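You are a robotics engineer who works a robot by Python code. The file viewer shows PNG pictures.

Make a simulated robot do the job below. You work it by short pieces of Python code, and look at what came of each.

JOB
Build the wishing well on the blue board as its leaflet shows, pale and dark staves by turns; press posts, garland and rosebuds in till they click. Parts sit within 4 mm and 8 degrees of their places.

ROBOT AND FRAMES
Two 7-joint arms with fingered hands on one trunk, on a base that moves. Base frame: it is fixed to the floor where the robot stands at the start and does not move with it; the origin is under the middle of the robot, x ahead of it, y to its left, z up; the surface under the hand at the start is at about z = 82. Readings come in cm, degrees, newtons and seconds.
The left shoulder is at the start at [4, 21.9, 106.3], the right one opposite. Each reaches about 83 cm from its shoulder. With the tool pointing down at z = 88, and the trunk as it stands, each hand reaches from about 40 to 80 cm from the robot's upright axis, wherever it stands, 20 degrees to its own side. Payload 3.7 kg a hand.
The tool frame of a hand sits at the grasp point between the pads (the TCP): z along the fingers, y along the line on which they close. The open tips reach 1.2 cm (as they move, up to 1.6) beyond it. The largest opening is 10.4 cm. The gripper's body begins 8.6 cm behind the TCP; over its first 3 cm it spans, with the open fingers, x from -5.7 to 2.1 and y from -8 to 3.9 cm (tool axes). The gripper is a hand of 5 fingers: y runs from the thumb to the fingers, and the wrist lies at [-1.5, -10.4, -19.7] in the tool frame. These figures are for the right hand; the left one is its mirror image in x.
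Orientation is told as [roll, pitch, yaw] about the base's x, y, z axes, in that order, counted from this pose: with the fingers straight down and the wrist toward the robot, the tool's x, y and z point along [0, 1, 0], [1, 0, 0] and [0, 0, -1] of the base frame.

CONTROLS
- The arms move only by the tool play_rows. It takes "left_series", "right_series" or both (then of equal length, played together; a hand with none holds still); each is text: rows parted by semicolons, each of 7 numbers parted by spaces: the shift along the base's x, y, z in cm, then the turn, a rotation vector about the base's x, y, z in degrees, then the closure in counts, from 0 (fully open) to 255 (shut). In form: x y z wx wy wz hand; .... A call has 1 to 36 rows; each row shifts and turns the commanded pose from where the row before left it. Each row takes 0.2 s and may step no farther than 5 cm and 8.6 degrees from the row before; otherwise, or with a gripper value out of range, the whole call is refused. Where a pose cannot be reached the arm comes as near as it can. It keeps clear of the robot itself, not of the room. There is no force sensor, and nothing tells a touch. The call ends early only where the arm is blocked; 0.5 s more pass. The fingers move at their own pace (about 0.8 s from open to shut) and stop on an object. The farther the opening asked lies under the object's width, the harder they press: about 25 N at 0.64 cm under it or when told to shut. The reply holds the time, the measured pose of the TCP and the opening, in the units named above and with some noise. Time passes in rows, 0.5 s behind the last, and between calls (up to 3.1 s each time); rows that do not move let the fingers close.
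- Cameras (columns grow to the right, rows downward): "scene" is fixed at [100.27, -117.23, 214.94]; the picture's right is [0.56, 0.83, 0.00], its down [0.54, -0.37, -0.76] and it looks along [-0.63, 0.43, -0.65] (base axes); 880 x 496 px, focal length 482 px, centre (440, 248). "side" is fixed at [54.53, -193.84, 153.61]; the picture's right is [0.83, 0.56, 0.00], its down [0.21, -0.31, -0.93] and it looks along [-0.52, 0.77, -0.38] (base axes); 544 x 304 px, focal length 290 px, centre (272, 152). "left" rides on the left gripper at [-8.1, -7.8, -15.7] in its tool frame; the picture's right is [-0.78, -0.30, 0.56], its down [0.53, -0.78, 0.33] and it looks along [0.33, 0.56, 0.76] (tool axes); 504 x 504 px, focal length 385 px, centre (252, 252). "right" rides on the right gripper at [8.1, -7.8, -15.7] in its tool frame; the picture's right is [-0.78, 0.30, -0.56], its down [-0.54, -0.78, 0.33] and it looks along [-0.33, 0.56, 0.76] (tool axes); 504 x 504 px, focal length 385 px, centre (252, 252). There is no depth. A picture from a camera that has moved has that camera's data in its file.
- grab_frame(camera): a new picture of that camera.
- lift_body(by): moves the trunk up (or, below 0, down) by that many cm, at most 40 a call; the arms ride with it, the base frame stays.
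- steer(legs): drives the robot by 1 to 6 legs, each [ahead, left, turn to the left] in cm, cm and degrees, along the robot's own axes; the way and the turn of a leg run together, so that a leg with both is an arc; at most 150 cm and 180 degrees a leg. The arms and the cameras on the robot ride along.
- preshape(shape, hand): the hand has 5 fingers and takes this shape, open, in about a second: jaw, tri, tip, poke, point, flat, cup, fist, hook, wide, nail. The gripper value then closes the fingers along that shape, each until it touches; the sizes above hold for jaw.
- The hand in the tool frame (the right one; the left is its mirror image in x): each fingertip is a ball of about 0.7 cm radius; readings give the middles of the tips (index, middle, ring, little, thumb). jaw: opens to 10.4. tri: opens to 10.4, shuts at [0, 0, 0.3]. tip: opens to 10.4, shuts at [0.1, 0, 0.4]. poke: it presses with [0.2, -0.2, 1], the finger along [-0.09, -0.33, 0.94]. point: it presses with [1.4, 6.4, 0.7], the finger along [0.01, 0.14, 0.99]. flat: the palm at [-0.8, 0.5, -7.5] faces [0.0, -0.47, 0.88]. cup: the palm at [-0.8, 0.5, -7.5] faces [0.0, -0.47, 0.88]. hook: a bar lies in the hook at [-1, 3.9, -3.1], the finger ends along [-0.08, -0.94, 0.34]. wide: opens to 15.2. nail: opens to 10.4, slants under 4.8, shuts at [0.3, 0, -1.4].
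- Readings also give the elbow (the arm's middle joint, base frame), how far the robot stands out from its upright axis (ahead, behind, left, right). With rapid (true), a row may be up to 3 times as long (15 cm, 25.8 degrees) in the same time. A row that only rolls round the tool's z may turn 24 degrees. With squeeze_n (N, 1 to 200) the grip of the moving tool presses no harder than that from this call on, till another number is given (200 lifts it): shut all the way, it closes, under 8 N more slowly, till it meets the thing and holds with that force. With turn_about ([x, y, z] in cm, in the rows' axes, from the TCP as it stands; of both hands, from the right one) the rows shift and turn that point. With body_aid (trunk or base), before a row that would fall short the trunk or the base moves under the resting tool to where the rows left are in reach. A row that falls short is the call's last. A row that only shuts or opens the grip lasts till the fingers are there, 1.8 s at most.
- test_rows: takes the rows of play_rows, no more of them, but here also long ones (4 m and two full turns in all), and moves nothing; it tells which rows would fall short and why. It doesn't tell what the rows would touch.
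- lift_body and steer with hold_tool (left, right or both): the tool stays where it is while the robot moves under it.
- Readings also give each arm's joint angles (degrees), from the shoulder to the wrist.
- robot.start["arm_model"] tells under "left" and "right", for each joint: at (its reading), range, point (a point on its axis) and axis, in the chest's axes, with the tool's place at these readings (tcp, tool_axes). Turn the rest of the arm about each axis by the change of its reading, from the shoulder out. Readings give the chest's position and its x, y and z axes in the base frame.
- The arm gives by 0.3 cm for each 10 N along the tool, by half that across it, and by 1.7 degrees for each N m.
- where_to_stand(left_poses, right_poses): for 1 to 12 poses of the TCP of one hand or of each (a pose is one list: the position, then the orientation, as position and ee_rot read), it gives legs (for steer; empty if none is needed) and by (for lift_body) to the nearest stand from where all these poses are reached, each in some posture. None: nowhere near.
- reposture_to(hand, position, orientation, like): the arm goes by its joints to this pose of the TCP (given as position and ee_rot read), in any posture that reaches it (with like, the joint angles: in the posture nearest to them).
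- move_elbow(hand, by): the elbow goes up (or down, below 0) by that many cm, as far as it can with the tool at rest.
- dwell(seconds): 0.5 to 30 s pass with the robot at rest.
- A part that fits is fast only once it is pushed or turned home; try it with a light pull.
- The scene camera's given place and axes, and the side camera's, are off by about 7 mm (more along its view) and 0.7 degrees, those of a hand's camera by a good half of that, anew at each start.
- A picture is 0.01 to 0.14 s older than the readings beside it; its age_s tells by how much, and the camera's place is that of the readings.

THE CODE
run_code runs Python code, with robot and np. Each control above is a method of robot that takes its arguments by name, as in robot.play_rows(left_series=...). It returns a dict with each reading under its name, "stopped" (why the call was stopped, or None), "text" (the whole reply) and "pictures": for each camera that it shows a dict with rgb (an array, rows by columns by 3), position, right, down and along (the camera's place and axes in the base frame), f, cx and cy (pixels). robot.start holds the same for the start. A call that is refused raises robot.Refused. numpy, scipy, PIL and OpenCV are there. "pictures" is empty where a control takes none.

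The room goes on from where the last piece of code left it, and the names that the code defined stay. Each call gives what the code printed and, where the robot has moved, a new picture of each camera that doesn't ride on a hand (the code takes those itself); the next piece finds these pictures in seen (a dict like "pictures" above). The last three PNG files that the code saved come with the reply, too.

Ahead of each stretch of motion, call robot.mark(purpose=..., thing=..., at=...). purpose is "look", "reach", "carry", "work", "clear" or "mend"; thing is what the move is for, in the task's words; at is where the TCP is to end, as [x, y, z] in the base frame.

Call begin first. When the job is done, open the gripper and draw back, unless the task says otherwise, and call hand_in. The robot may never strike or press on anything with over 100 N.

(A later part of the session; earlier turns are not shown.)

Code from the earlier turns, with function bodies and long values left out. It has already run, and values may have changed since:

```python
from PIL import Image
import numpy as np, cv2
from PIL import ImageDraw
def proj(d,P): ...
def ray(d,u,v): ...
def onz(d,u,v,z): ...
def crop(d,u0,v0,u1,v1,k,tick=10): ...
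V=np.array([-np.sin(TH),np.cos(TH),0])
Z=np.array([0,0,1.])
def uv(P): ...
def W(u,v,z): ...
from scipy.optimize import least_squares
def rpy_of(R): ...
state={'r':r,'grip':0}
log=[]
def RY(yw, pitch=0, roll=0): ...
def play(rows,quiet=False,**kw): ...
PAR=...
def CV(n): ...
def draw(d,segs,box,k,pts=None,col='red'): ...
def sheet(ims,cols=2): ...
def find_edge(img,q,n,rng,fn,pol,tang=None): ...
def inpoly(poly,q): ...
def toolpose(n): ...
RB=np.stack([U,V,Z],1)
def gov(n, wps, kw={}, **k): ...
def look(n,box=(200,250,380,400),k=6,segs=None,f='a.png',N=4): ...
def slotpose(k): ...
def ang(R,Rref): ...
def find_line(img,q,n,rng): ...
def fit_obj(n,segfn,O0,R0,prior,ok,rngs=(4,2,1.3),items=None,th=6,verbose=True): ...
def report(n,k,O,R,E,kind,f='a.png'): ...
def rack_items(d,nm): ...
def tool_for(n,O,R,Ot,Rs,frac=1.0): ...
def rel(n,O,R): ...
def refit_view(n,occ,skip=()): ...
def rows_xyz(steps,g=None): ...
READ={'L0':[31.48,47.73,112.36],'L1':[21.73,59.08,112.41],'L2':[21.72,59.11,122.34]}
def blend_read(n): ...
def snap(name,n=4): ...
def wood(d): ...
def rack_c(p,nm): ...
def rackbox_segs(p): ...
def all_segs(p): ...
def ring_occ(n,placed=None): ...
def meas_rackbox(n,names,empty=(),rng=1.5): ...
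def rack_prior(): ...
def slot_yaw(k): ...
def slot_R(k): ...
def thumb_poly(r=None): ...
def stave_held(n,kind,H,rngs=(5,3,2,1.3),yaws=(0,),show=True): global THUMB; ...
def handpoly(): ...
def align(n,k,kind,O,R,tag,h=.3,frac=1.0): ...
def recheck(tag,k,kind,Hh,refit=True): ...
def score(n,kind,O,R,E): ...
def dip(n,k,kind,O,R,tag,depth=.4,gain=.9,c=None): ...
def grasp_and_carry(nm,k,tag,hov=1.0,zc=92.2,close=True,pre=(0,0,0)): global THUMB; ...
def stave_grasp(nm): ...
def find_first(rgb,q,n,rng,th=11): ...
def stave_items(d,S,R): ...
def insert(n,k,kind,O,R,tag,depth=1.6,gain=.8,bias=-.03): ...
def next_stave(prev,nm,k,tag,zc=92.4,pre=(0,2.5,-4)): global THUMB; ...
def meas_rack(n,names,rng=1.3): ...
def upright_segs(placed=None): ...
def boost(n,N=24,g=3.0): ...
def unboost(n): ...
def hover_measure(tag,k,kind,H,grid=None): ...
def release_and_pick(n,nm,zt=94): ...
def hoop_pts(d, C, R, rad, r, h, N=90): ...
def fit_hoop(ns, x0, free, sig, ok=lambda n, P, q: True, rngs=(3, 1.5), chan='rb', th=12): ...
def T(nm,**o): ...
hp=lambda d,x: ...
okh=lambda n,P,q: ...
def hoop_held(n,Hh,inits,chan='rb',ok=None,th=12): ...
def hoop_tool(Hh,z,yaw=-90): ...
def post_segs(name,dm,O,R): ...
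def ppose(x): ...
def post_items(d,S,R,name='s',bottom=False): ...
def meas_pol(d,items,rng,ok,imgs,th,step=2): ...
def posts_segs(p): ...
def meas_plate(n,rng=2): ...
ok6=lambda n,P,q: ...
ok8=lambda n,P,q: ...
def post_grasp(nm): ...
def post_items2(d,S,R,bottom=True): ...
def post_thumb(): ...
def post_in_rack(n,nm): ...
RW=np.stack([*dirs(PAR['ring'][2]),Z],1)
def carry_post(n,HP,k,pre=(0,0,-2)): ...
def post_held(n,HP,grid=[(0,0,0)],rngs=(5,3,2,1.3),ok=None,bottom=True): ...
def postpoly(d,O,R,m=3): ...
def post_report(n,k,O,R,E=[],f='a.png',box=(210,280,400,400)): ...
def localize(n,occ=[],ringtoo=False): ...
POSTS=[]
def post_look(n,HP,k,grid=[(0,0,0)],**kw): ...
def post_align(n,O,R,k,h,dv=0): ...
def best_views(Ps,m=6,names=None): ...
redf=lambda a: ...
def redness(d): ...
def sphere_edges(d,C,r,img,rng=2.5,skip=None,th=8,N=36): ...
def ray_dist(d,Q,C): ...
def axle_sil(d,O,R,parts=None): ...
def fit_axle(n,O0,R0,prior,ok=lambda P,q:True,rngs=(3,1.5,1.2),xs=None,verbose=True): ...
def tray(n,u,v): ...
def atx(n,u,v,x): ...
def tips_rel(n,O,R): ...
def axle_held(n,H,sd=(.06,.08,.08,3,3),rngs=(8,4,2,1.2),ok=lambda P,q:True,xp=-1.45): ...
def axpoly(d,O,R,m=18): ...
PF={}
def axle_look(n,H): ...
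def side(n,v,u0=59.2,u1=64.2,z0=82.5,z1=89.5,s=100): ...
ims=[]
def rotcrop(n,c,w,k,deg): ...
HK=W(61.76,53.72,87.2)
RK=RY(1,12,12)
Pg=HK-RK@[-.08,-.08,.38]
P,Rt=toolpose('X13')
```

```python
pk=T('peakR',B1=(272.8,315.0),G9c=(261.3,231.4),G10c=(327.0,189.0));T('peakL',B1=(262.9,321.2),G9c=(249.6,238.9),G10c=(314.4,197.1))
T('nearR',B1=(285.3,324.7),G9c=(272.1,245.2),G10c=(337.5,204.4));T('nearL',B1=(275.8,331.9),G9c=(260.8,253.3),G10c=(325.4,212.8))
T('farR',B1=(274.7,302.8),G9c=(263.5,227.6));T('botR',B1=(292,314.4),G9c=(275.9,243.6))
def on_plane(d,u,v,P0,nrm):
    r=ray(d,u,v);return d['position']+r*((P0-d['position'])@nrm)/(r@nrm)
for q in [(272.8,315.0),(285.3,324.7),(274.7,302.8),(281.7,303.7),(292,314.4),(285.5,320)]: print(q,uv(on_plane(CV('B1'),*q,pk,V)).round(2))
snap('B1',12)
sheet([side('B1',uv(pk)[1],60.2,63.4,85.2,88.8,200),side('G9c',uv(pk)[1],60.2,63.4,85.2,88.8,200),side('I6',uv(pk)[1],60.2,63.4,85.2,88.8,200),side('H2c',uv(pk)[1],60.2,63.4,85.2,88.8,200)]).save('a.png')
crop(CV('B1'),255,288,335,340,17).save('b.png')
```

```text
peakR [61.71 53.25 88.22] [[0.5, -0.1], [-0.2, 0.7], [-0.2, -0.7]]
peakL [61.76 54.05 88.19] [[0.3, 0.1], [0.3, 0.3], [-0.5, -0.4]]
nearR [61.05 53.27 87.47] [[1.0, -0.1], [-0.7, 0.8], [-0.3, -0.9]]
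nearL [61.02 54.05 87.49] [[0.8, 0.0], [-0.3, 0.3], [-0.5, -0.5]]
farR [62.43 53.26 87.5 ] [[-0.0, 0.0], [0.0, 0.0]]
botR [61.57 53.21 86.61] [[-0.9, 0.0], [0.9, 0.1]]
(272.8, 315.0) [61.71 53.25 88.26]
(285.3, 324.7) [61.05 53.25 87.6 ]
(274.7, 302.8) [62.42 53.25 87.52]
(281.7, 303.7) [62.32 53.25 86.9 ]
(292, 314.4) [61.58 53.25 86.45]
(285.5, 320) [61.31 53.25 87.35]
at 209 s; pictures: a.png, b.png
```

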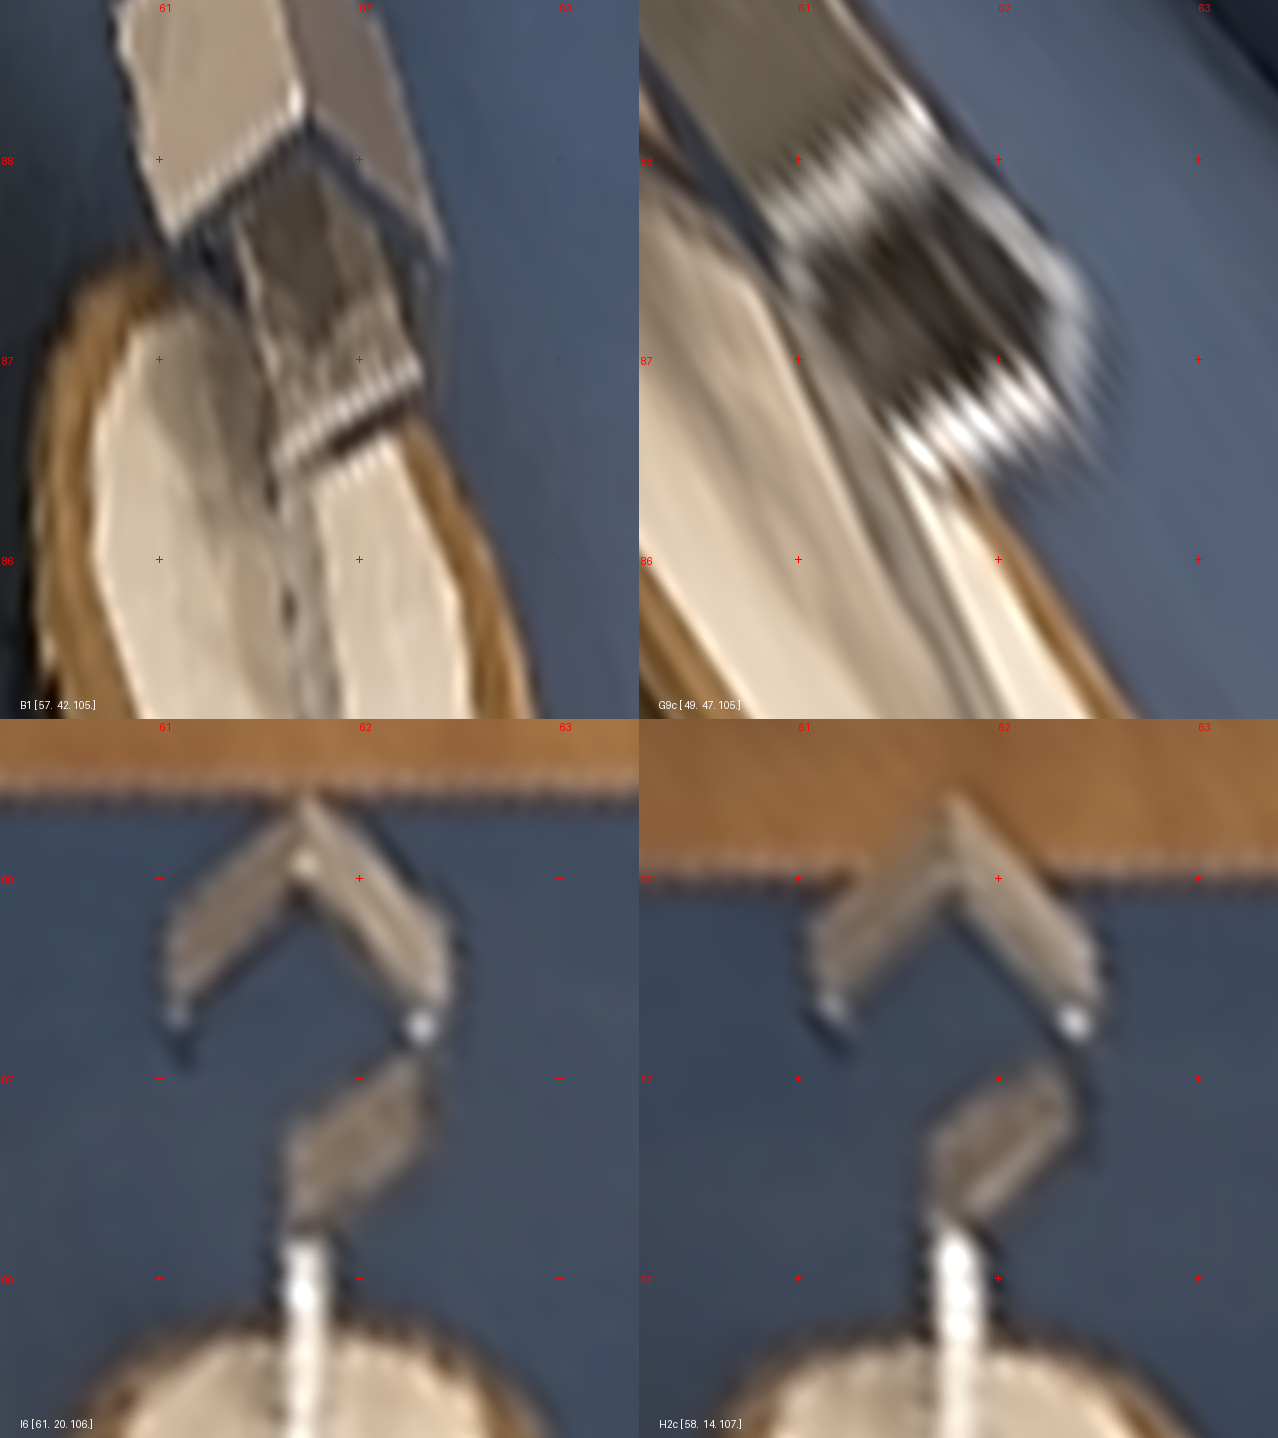

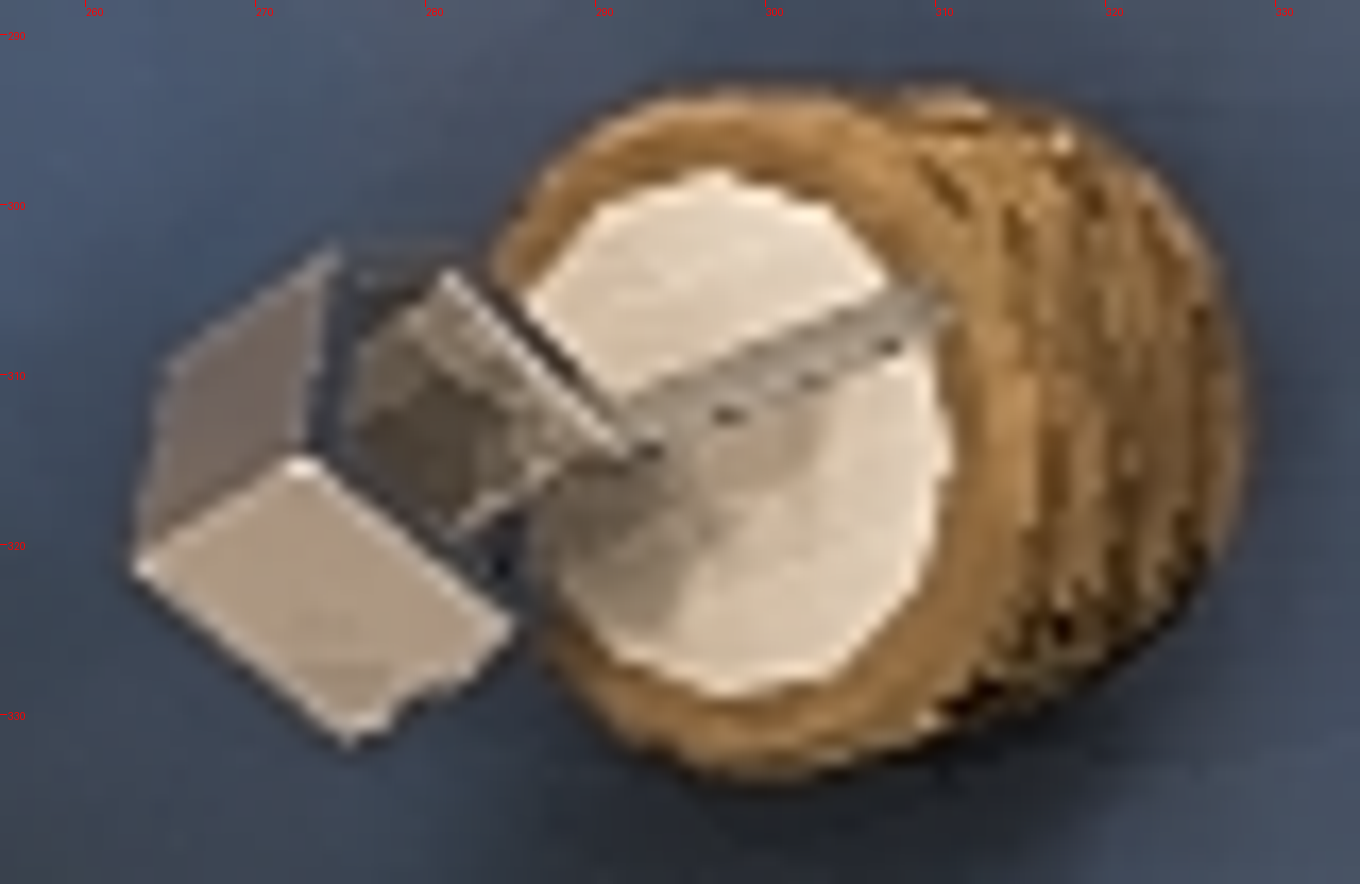

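```python
def ball_fit(n,q0,r0,a0,a1):
    d=CV(n);a=d['rgb'].astype(float);img=(a[...,2]-a[...,0])+.25*a.mean(2);q=np.array(q0,float);r=r0
    for rng in (3,2,1.5):
        Q=[]
        for t in np.radians(np.arange(a0,a1,5)):
            nn=np.array([np.cos(t),np.sin(t)]);e=find_edge(img,q+r*nn,nn,rng,None,1)
            if e and e[1]>3: Q.append(e[0])
        Q=np.array(Q);s=least_squares(lambda x:np.r_[np.linalg.norm(Q-x[:2],axis=1)-x[2],(x[2]-r0)*.5],np.r_[q,r],loss='soft_l1',f_scale=.3);q,r=s.x[:2],s.x[2]
    return q,r,Q
def reading_at(n):
    for rows,r in log[::-1]:
        if r['left_position']==READ[n]: return r
ims=[]
for n in ['X1','X7','X8','B1']:
    r=reading_at(n);d=CV(n);Pt,Rt=toolpose(n);allQ=[]
    for nm,i,rr,a0,a1 in [('index',0,.7,-35,135),('thumb',4,.8,-110,30)]:
        C=Pt+Rt@r['left_fingertips'][i];q0=proj(d,C);D=(C-d['position'])@d['along'];q,rp,Q=ball_fit(n,q0,rr*385/D,a0,a1);allQ+=list(Q)+[q]
        c,ry=tray(n,*q);print(n,nm,r['left_fingertips'][i],(q-q0).round(2),'r',(rp*D/385).round(2),'at x=-.08',(c+ry*(-.08-c[0])/ry[0]).round(2),'at z',(c+ry*((.42 if i==0 else .29)-c[2])/ry[2]).round(2))
    ims.append(draw(d,[],(205,275,290,385),6,allQ))
sheet(ims).save('a.png');print(PAR['he'])
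```

```text
X1 index [-0.08, 1.26, 0.4] [-0.41  1.35] r 0.65 at x=-.08 [-0.08  1.15  0.31] at z [-0.02  1.22  0.42]
X1 thumb [-0.04, -1.5, 0.22] [-1.34  2.74] r 0.8 at x=-.08 [-0.08 -1.71 -0.07] at z [ 0.12 -1.56  0.29]
X7 index [0.0, 1.5, 0.41] [0.13 1.29] r 0.64 at x=-.08 [-0.08  1.32  0.23] at z [0.02 1.43 0.42]
X7 thumb [0.0, -1.85, 0.3] [-0.76  1.88] r 0.81 at x=-.08 [-0.08 -2.02  0.02] at z [ 0.07 -1.92  0.29]
X8 index [-0.2, 1.48, 0.38] [-1.81  1.84] r 0.65 at x=-.08 [-0.08  1.42  0.34] at z [-0.04  1.47  0.42]
X8 thumb [-0.07, -1.61, 0.27] [-0.26  3.  ] r 0.78 at x=-.08 [-0.08 -1.79  0.13] at z [ 0.01 -1.73  0.29]
B1 index [-0.08, 1.9, 0.39] [-0.47  2.15] r 0.66 at x=-.08 [-0.08  1.72  0.26] at z [0.01 1.82 0.42]
B1 thumb [0.0, -2.06, 0.3] [0.04 1.99] r 0.79 at x=-.08 [-0.08 -2.23  0.09] at z [ 0.03 -2.15  0.29]
[ 0.52786581 -0.16324103 -0.44229193 -0.08918322  0.62642767  0.04238305]
at 209 s; pictures: a.png
```

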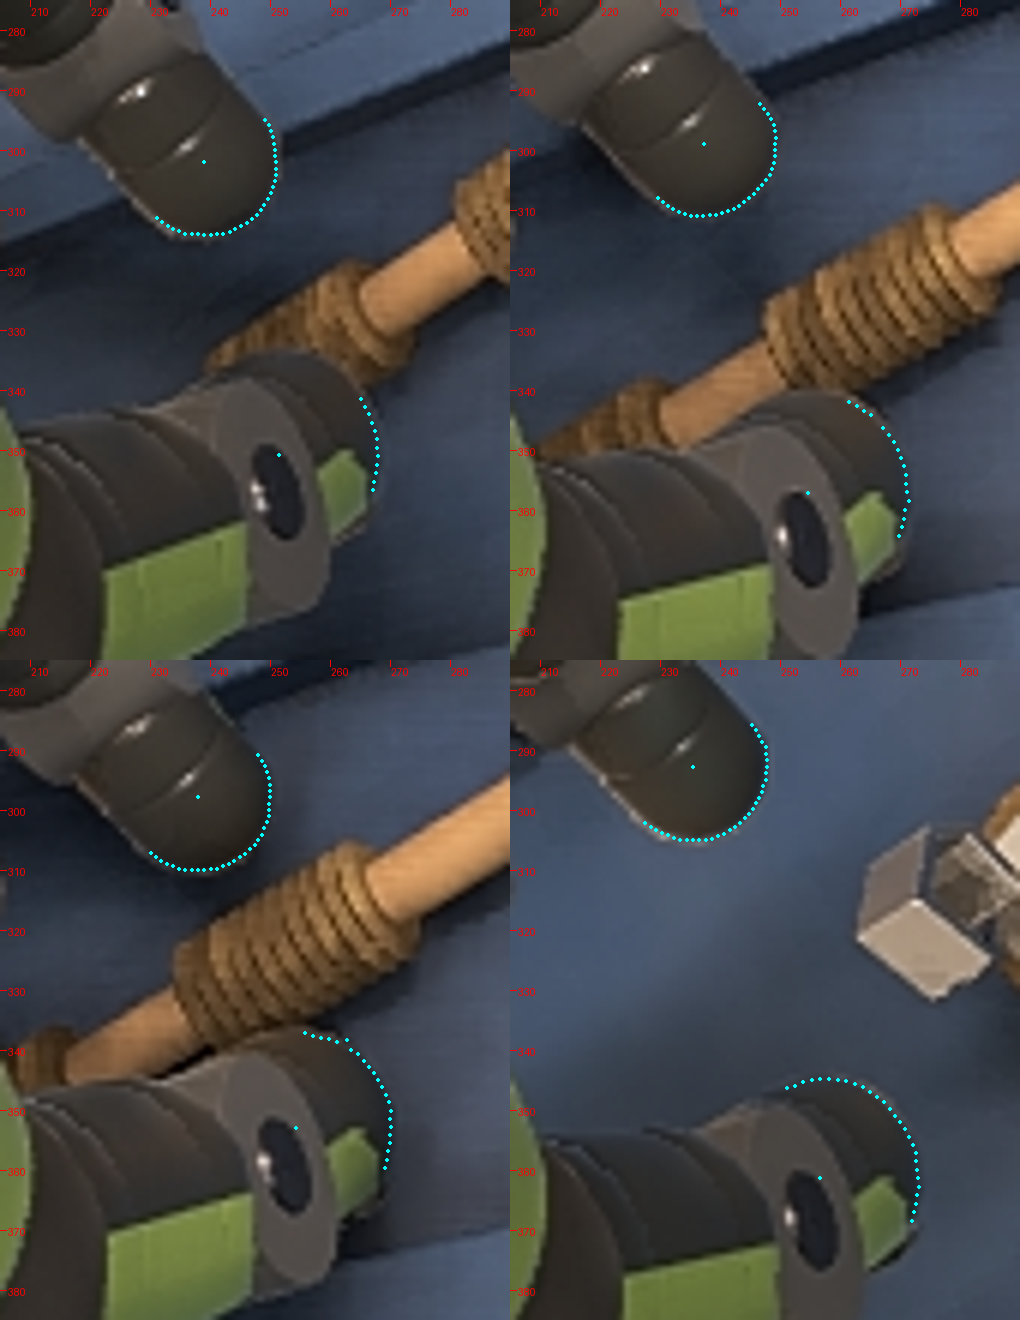

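```python
def circ_edges(d,C,R,r,img,pol,rng,ok=lambda t,q:True,N=48,th=6):
    out=[]
    for t in np.arange(N)*2*np.pi/N:
        f=lambda t,r:C+r*(np.cos(t)*R[:,0]+np.sin(t)*R[:,1]);q=proj(d,f(t,r));tg=proj(d,f(t+.05,r))-proj(d,f(t-.05,r));nn=np.array([-tg[1],tg[0]])/np.linalg.norm(tg)
        nn*=np.sign(nn@(proj(d,f(t,r+.1))-q))
        if not ok(t,q): continue
        e=find_edge(img,q,nn,rng,None,pol)
        if e and e[1]>th: out.append((t,*e[0]))
    return np.array(out)
okd=lambda t,q:abs((np.degrees(t)-270+180)%360-180)>16 and abs((np.degrees(t)-80+180)%360-180)>50
x=np.r_[61.73,53.66,85.2,.92]
for rng in (3,1.5,1.2):
    obs=[(n,circ_edges(CV(n),W(*x[:3]),RB,x[3],CV(n)['rgb'][...,2].astype(float),-1,rng,okd)) for n in ['B1','G9c','G10c','G5c']]
    res=lambda x:np.concatenate([[np.linalg.norm(onz(CV(n),*e[1:],x[2])-W(*x[:3]))-x[3] for e in E] for n,E in obs])
    s=least_squares(res,x,loss='soft_l1',f_scale=.03);x=s.x
print(x,np.median(np.abs(res(x))))
for n,E in obs:
    s=least_squares(lambda y:[np.linalg.norm(onz(CV(n),*e[1:],x[2])-W(*y[:2],x[2]))-y[2] for e in E],x[[0,1,3]],loss='soft_l1',f_scale=.03);print(n,s.x.round(3))
pkc=(on_plane(CV('B1'),272.8,315.0,88.22*Z,Z)+on_plane(CV('B1'),262.9,321.2,88.22*Z,Z))/2;print('peak',uv(pkc),uv(on_plane(CV('B1'),272.8,315.0,88.22*Z,Z)),uv(on_plane(CV('B1'),262.9,321.2,88.22*Z,Z)),uv(onz(CV('B1'),310,306,85.25)))
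```

```text
[61.77344631 53.6919685  84.96022412  0.92619916] 0.01465430626615416
B1 [61.796 53.758  0.921]
G9c [61.76  53.667  0.92 ]
G10c [61.776 53.695  0.927]
G5c [61.769 53.674  0.93 ]
peak [61.74579536 53.65891468 88.22      ] [61.72291672 53.27670563 88.22      ] [61.768674   54.04112372 88.22      ] [61.66634468 52.59776762 85.25      ]
at 209 s; pictures: none, as the robot has not moved
```

```python
BC={'B1':W(61.796,53.758,84.96),'G9c':W(61.76,53.667,84.96),'G10c':W(61.776,53.695,84.96),'G5c':W(61.769,53.674,84.96)}
def relb(n,u,v,y=-.39): return (RB.T@(on_plane(CV(n),u,v,BC[n]+y*V,V)-BC[n])).round(2)
for q in [(272.6,315.0),(285.0,324.7),(274.5,302.6),(281.0,303.7),(283.5,302.7),(291.5,314.6)]: print(q,relb('B1',*q))
print('left',relb('B1',262.3,321.4,.39),relb('B1',275.3,331.9,.39))
for n,qs in [('G9c',[(261.3,231.4),(272.1,245.2),(263.5,227.6),(275.9,243.6)]),('G10c',[(327.0,189.0),(337.5,204.4)])]: print(n,[relb(n,*q) for q in qs])
HPROF=[(-.68,2.25),(-.70,2.43),(0,3.13),(.70,2.43),(.68,1.66),(-.08,1.27),(-.13,1.38),(.57,1.76),(.57,2.38),(0,2.96),(-.58,2.38),(-.57,2.25),(-.68,2.25)]
def bucket_segs(O,R):
    f=lambda *a:O+R@np.array(a,float);S=[]
    for a,b in zip(HPROF[:-1],HPROF[1:]): S.append((f(a[0],-.39,a[1]),f(b[0],-.39,b[1])))
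    for a,b in zip(HPROF[1:3],HPROF[2:4]): S.append((f(a[0],.39,a[1]),f(b[0],.39,b[1])))
    for a in HPROF[1:4]: S.append((f(a[0],-.39,a[1]),f(a[0],.39,a[1])))
    t=np.linspace(0,2*np.pi,33)
    for r,z in [(.925,0),(1.17,-1.9)]:
        c=[f(r*np.cos(x),r*np.sin(x),z) for x in t];S+=list(zip(c[:-1],c[1:]))
    S+=[(f(0,0,1.3),f(0,s*1.05,.1)) for s in (1,-1)]
    return S
BC['I6']=W(61.72,53.69,84.96)
sheet([draw(CV(n),bucket_segs(BC[n],RB),b,k) for n,b,k in [('B1',(255,280,335,345),8.5),('G9c',(240,220,320,285),8.5),('G10c',(305,180,385,250),8.5),('I6',(153,145,213,200),10.8)]]).save('a.png')
```

```text
(272.6, 315.0) [-0.03 -0.39  3.14]
(285.0, 324.7) [-0.7  -0.39  2.48]
(274.5, 302.6) [ 0.7  -0.39  2.38]
(281.0, 303.7) [ 0.59 -0.39  1.81]
(283.5, 302.7) [ 0.63 -0.39  1.51]
(291.5, 314.6) [-0.17 -0.39  1.35]
left [0.01 0.39 3.17] [-0.73  0.39  2.49]
G9c [array([ 0.1 , -0.39,  3.1 ]), array([-0.56, -0.39,  2.32]), array([ 0.69, -0.39,  2.51]), array([-0.1 , -0.39,  1.58])]
G10c [array([ 0.24, -0.39,  2.8 ]), array([-0.59, -0.39,  2.24])]
at 209 s; pictures: a.png
```

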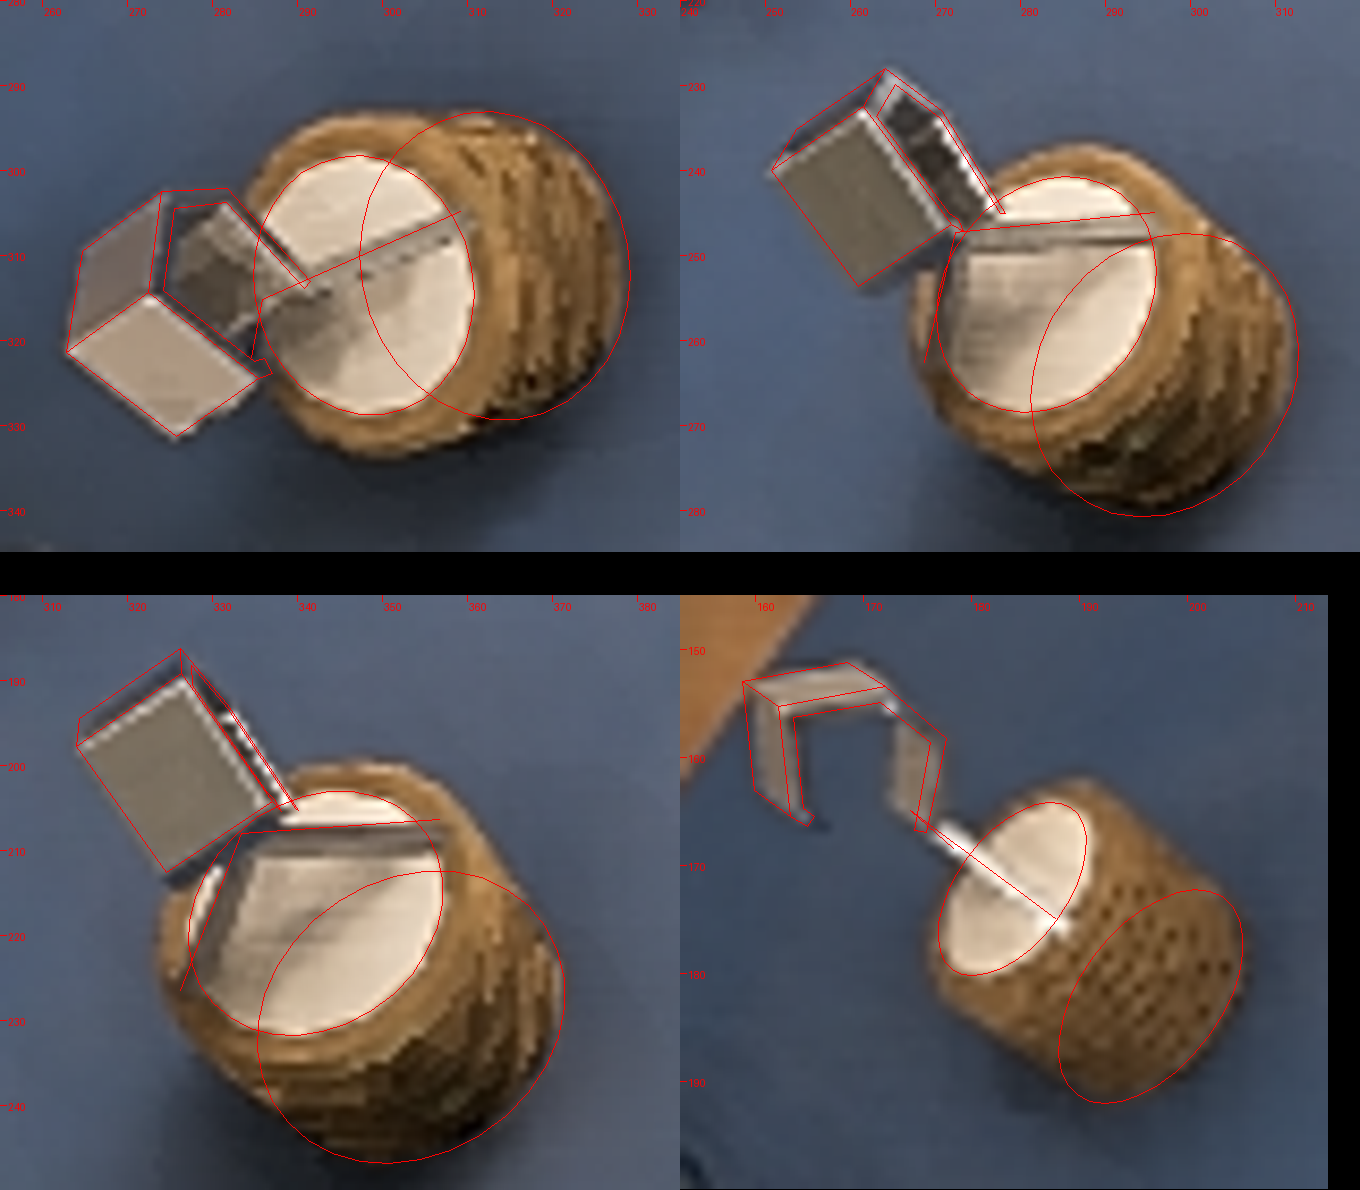

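```python
TIPM=np.array([.05,-.12,.46]);RK=RY(1,4.5,12);Pg=BC['B1']+RB@[-.05,0,2.33]-RK@TIPM
gov('B1',[(Pg,RK,None)],vmax=1.2,wmax=3.5,acc=.6)
def fit_disc(n,O0,R0,rngs=(4,2,1.2),ok=okd):
    d=CV(n);O=O0.copy();img=d['rgb'][...,2].astype(float);nrm=R0[:,2]
    for rng in rngs:
        E=circ_edges(d,O,R0,.925,img,-1,rng,ok);Q=np.array([R0.T@(on_plane(d,*e[1:],O,nrm)-O) for e in E])[:,:2]
        s=least_squares(lambda y:np.r_[np.linalg.norm(Q-y[:2],axis=1)-y[2],(y[2]-.925)*.5],[0,0,.925],loss='soft_l1',f_scale=.03);O=O+R0[:,:2]@s.x[:2]
    print('disc',len(E),s.x[2].round(3),(R0.T@(O-O0)).round(2));return O,E[:,1:]
look('B2',f=None,N=8);O,E=fit_disc('B2',BC['B1'],RB);BC['B2']=O;Pt,Rt=toolpose('B2');print('mid',(RB.T@(Pt+Rt@TIPM-O)).round(2));tips_rel('B2',O,RB)
draw(CV('B2'),bucket_segs(O,RB),(205,275,315,380),12,E).save('a.png')
```

```text
t 210.7 stop None uvz [61.82 53.54 87.73] rot [12.1, 4.3, 24.7] open 2.27 elbow [ 25.  56. 114.] q [59.2, 82.2, -69.8, 82.0, 63.8, -51.7, 21.9] tips [-0.08, 1.9, 0.39] [0.0, -2.06, 0.3]
B2 tool [61.87 53.48 87.66] [12.16  4.25  0.83]
disc 29 0.918 [-0.02 -0.13  0.  ]
mid [-0.06 -0.    2.27]
index [ 1.96 -0.12  2.16] thumb [-1.98 -0.11  2.56]
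at 211 s; pictures: scene, side, a.png
```

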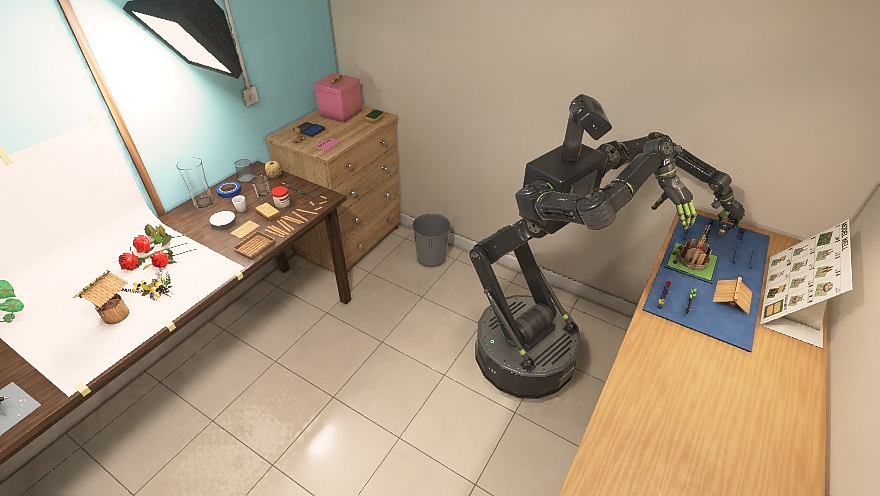

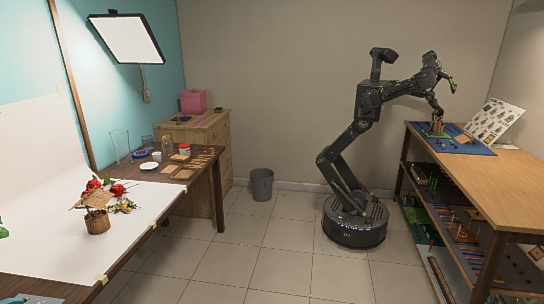

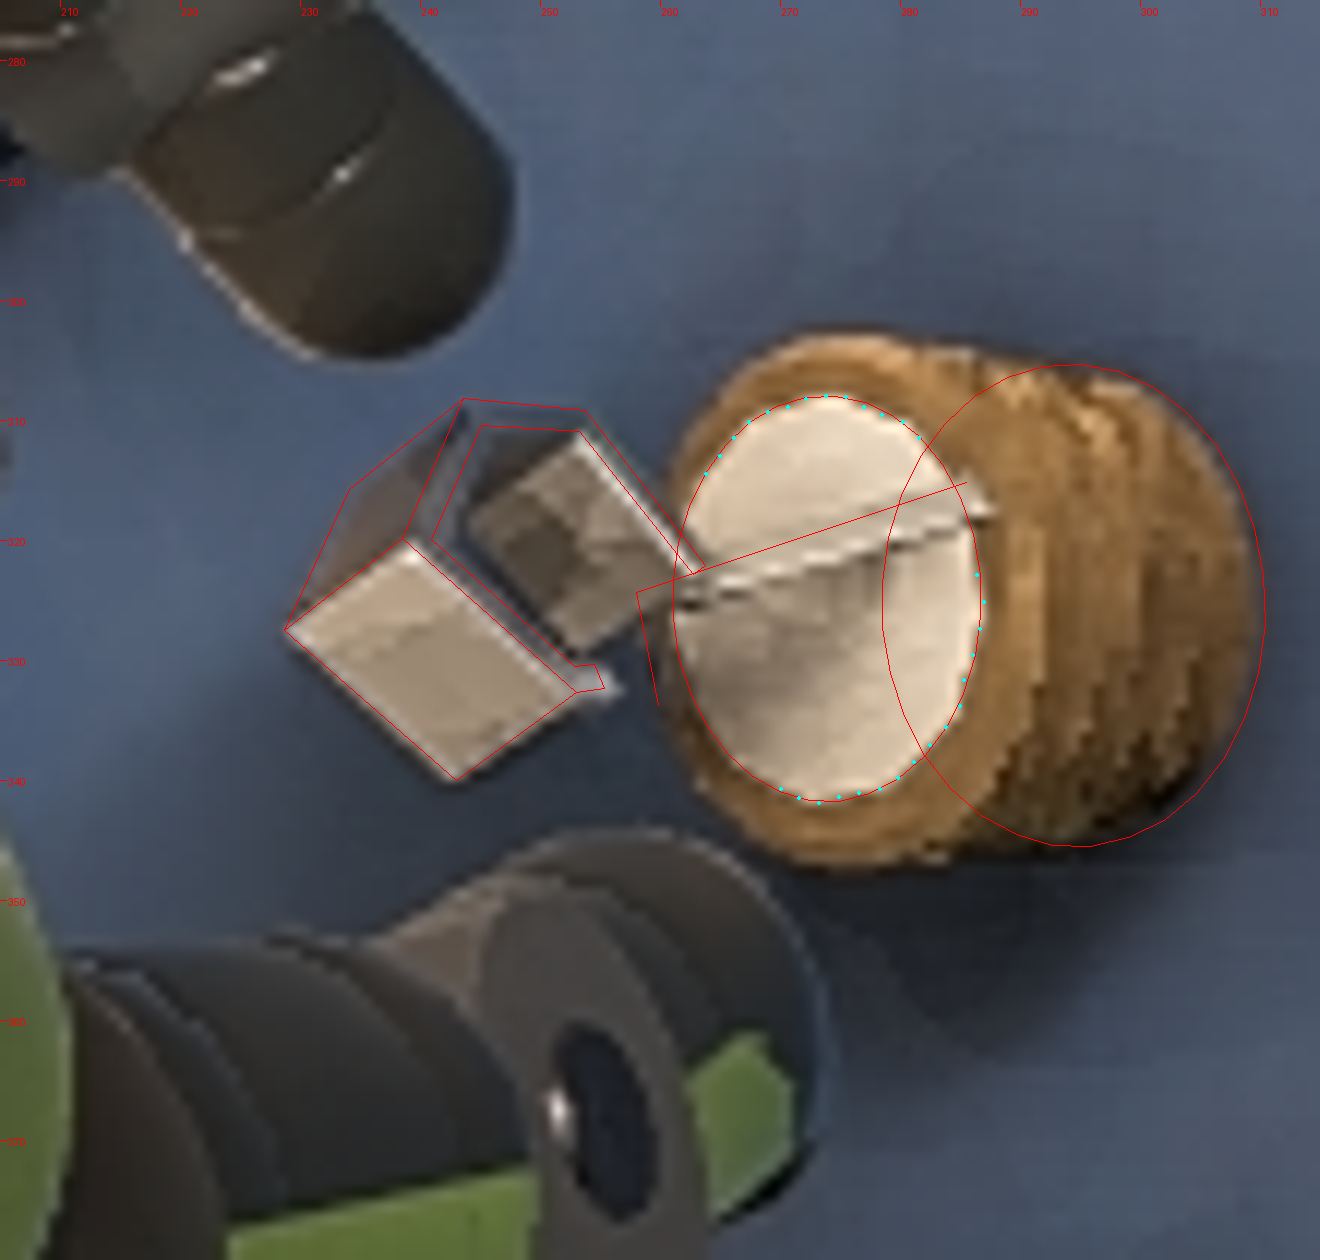

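```python
HPROF=[(-.69,2.13),(-.70,2.42),(0,3.10),(.69,2.42),(.68,1.66),(-.08,1.27),(-.13,1.38),(.57,1.76),(.57,2.37),(0,2.93),(-.58,2.37),(-.57,2.13),(-.69,2.13)]
play([[0,0,0,0,0,0,250]],squeeze_n=2.5)
look('B3',f=None,N=8);O,E=fit_disc('B3',BC['B2'],RB);BC['B3']=O;Pt,Rt=toolpose('B3');print('mid',(RB.T@(Pt+Rt@TIPM-O)).round(2));tips_rel('B3',O,RB)
draw(CV('B3'),bucket_segs(O,RB),(205,275,315,380),12,E).save('a.png')
```

```text
t 211.8 stop None uvz [61.84 53.55 87.73] rot [12.2, 4.4, 24.8] open 1.05 elbow [ 25.  56. 114.] q [59.3, 82.1, -69.8, 81.9, 63.9, -51.7, 21.8] tips [-0.08, 1.15, 0.45] [0.08, -1.33, 0.37]
B3 tool [61.88 53.48 87.66] [12.15  4.29  0.81]
disc 29 0.921 [-0.05  0.03  0.  ]
mid [-0.   -0.03  2.27]
index [ 1.27 -0.14  2.16] thumb [-1.2  -0.03  2.46]
at 212 s; pictures: scene, side, a.png
```

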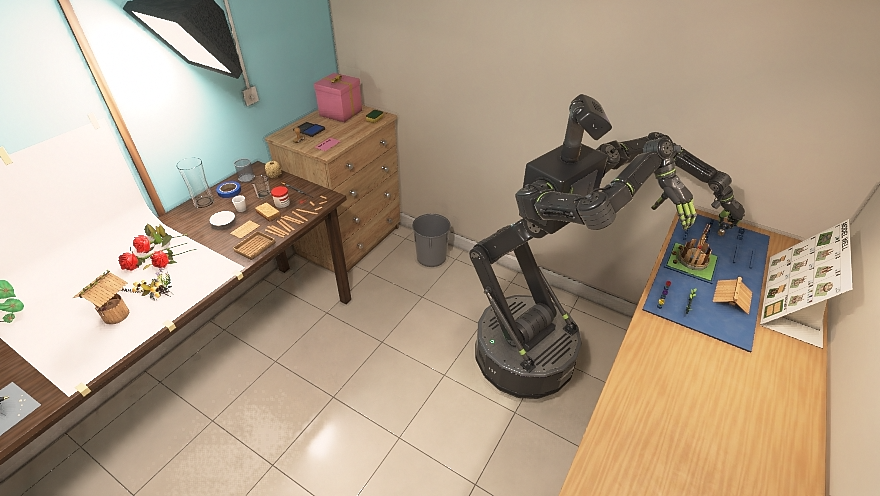

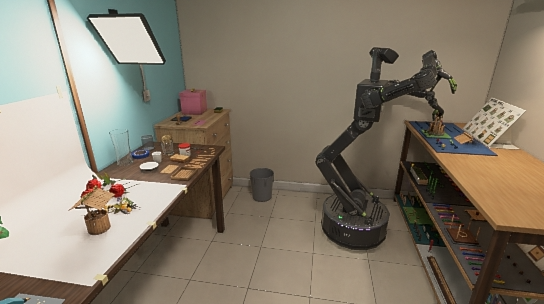

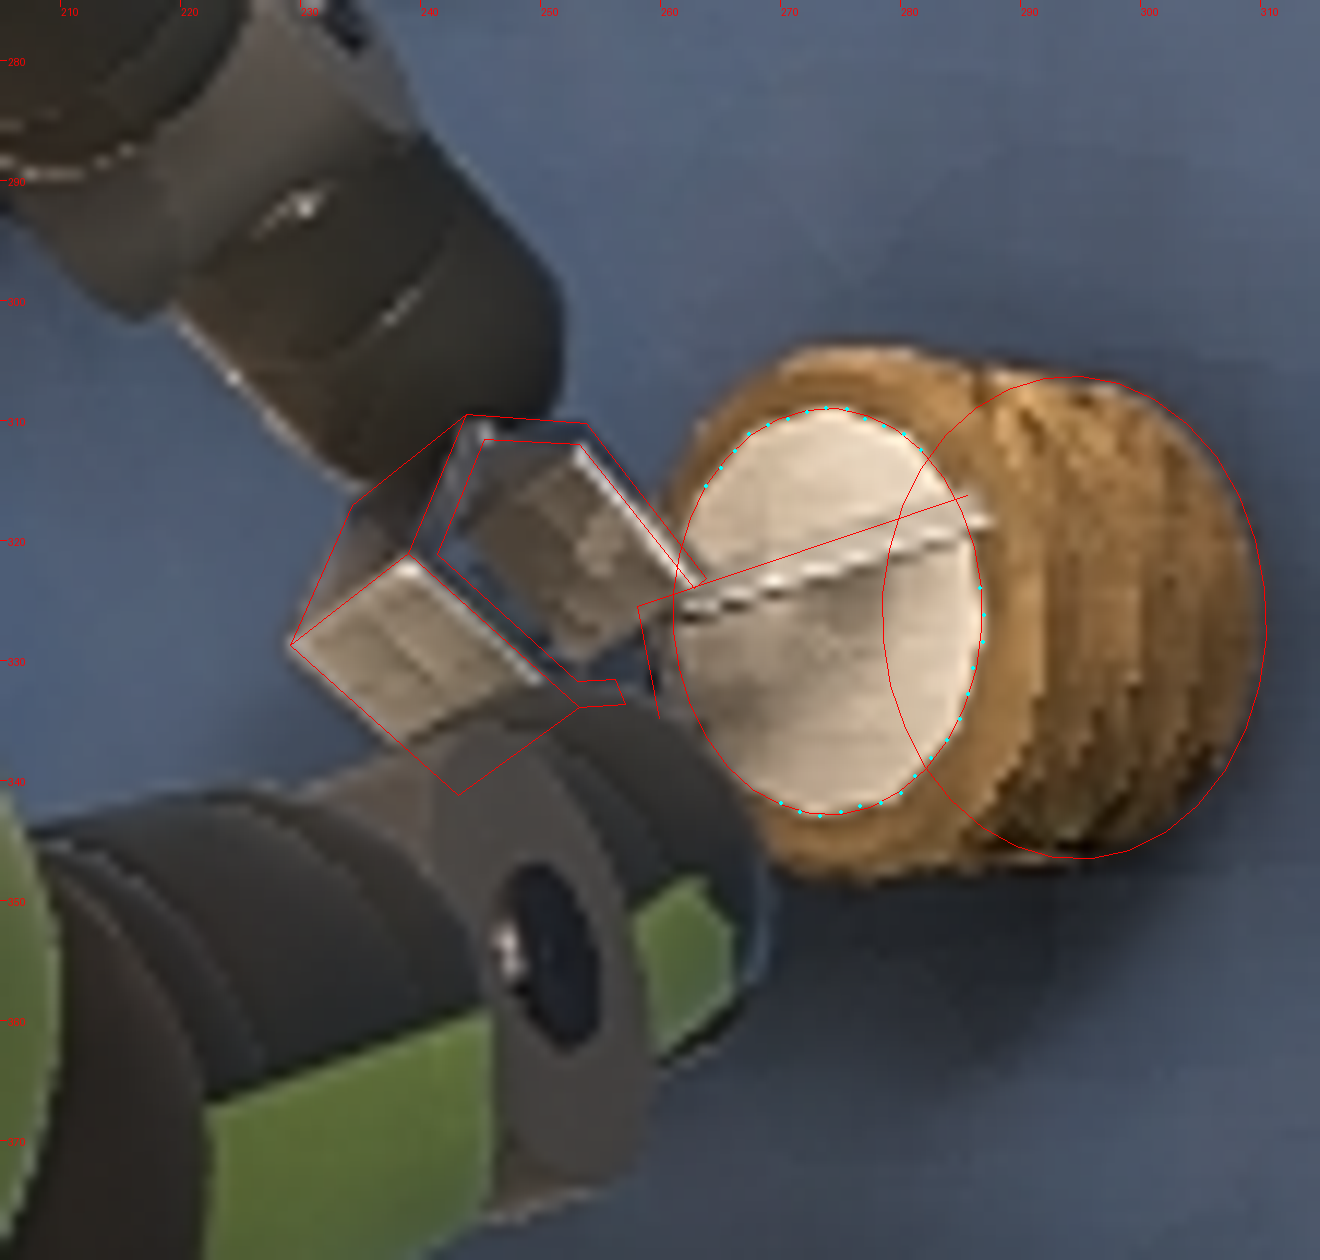

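```python
d=CV('X14');localize('X14',[axpoly(d,W(54.78,28.17,95),RW)]+[postpoly(d,slotpose(j)[0]-1.7*Z,RW,5) for j in POSTS]);d=CV('X14');pq=postpoly(d,*PF[9],1)
O0=W(54.78,28.17,95.0)
AXO,AXR,E=fit_axle('X14',O0,RW,lambda O,R:np.r_[RW.T@(O-O0)/[.06,.2,.08],ang(R,RW)[[0,2]]/[.3,.5]],ok=lambda P,q:not inpoly(pq,q),rngs=(3,2,1.2),xs=[(-5.2,-3.0,.3,1),(-2.6,-.9,.54,.5),(-.6,.5,.3,1)]);print(uv(AXO),ang(AXR,RW))
im1=draw(d,axle_sil(d,AXO,AXR),(200,255,350,365),6,E)
def bk_segs(O,R):
    f=lambda *a:O+R@np.array(a,float);S={}
    S['ridge']=(f(0,-.3,3.10),f(0,.3,3.10));S['right']=(f(-.08,-.39,3.02),f(-.42,-.39,2.69));S['left']=(f(-.08,.39,3.02),f(-.42,.39,2.69))
    S['diag']=(f(.5,-.39,1.72),f(0,-.39,1.45))
    for a in list(range(-70,31,10))+list(range(150,251,10)): S['d',a]=tuple(f(.922*np.cos(np.radians(a+e)),.922*np.sin(np.radians(a+e)),0) for e in (-4,4))
    S['b',1]=(f(.085,-.45,.73),f(.085,-.85,.27));S['b',-1]=(f(-.085,-.45,.68),f(-.085,-.85,.22))
    for a in range(-150,-9,10): S['w',a]=tuple(f(1.14*np.cos(np.radians(a+e)),1.14*np.sin(np.radians(a+e)),-1.85) for e in (-4,4))
    return S
def bk_items(d,S,R):
    it=[('ridge',*S['ridge'],None,('lum',0,1)),('right',*S['right'],-R[:,1],('lum',0,1)),('left',*S['left'],R[:,1],('lum',0,1))]
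    for k in S:
        if k[0]=='d' and k!='diag': a=np.radians(k[1]);it.append((k,*S[k],R@[np.cos(a),np.sin(a),0],('lum',-1,1)))
        if k[0]=='w' and len(k)==2: a=np.radians(k[1]);it.append((k,*S[k],R@[np.cos(a),np.sin(a),0],('rb',-1,.5)))
    return it
def bk_held(n,H,ok=lambda P,q:True,rngs=(4,2,1.2),sd=(.05,.05,.06,6,6,4)):
    Pt,Rt=toolpose(n);Op,Rp=Pt+Rt@H[0],Rt@H[1];pl=np.array([0,0,2.27]);pin=Op+Rp@pl
    O,R,E=fit_obj(n,bk_segs,Op,Rp,lambda O,R:np.r_[Rp.T@(O+R@pl-pin)/sd[:3],ang(R,Rp)/sd[3:]],ok,rngs=rngs,items=bk_items,th=6)
    print('slip',(Rp.T@(O+R@pl-pin)).round(2),'turn',ang(R,Rp).round(1));state['E']=[e[1:3] for e in E];return O,R,rel(n,O,R)
HB=rel('B3',BC['B3'],RB);O,R,HB1=bk_held('B3',HB)
sheet([im1,draw(CV('B3'),bucket_segs(O,R),(215,290,315,360),9,state['E'])],1).save('a.png')
```

```text
vp [ 0.071  0.039  0.023  0.003 -0.012  0.013] 91
fit 41 med 0.01 bias rod -0.013 knob -0.008 sd [0.03 0.03 0.06 0.29 0.21]
[54.82898106 28.13471688 95.01096493] [ 8.82828997e-02  3.39721232e-19 -2.64539316e-01]
fit 47 med 0.11 sd [0.01 0.03 0.04 0.48 0.33 2.48]
slip [0.   0.   0.02] turn [-0.4  0.2  1.2]
at 212 s; pictures: a.png
```

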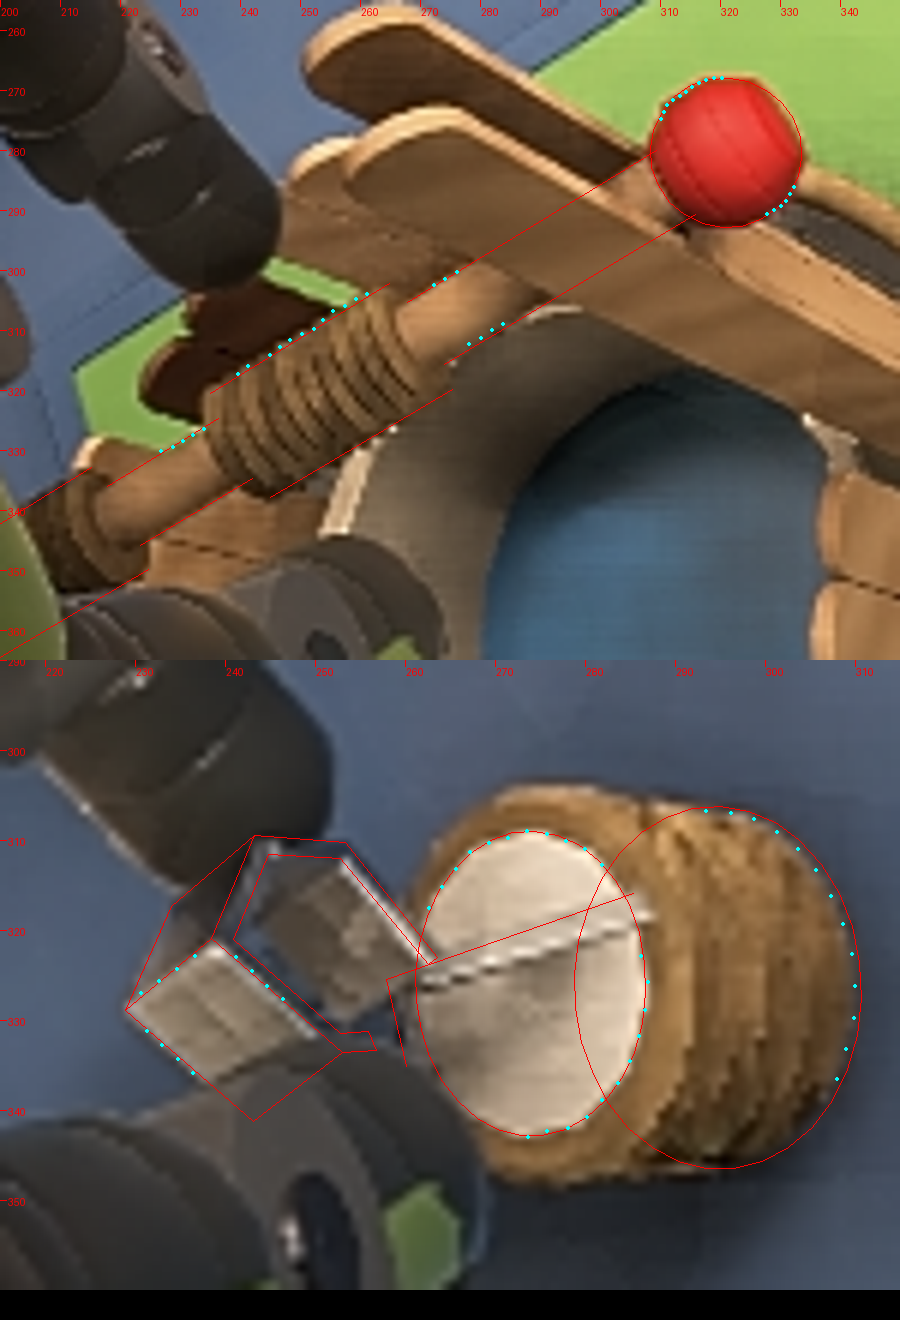

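```python
robot.mark(purpose='carry',thing='bucket',at=W(54.9,28.0,95.3).tolist())
play(rows_xyz([.4*Z,.8*Z,.8*Z,.5*Z]))
snap('B4',6);O,R,HB2=bk_held('B4',HB1);print(state['r']['left_opening'])
im1=draw(CV('B4'),bucket_segs(O,R),(215,290,315,360),9,state['E']);im1.save('a.png')
if len(state['E'])>35 and state['r']['left_opening']>.7 and np.abs(ang(HB2[1],HB1[1])).max()<8:
    Pt,Rt=tool_for('B4',O,R,AXO-RW@[-2.45,0,.85],RW);P=toolpose('B4')[0];print(uv(Pt),rpy_of(Rt))
    gov('B4',[([P[0],P[1],101],None,None),(W(58.3,33,101.5),Rt,None),([Pt[0],Pt[1],101],None,None),(Pt,None,None)],vmax=3.2,blend=4,acc=.9)
    snap('B5',6);crop(CV('B5'),190,240,370,400,7).save('a.png')
```

```text
t 212.9 stop None uvz [61.84 53.48 90.26] rot [12.2, 4.3, 24.7] open 1.05 elbow [ 24.  57. 114.] q [61.3, 83.1, -67.9, 83.0, 64.9, -55.5, 20.1] tips [-0.08, 1.15, 0.45] [0.08, -1.33, 0.37]
fit 45 med 0.09 sd [0.01 0.03 0.04 0.47 0.36 2.48]
slip [-0.01  0.    0.  ] turn [-0.  -0.1  1.2]
1.05
[57.42904784 27.96152344 96.84145183] [12.58487325  4.15035703 22.65033804]
t 216.4 stop None uvz [57.39 27.81 96.8 ] rot [12.5, 4.1, 22.8] open 1.05 elbow [ 33.  50. 113.] q [78.4, 63.5, -72.4, 111.1, 53.7, -91.0, 54.1] tips [-0.08, 1.15, 0.45] [0.08, -1.33, 0.37]
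at 216 s; pictures: scene, side, a.png
```

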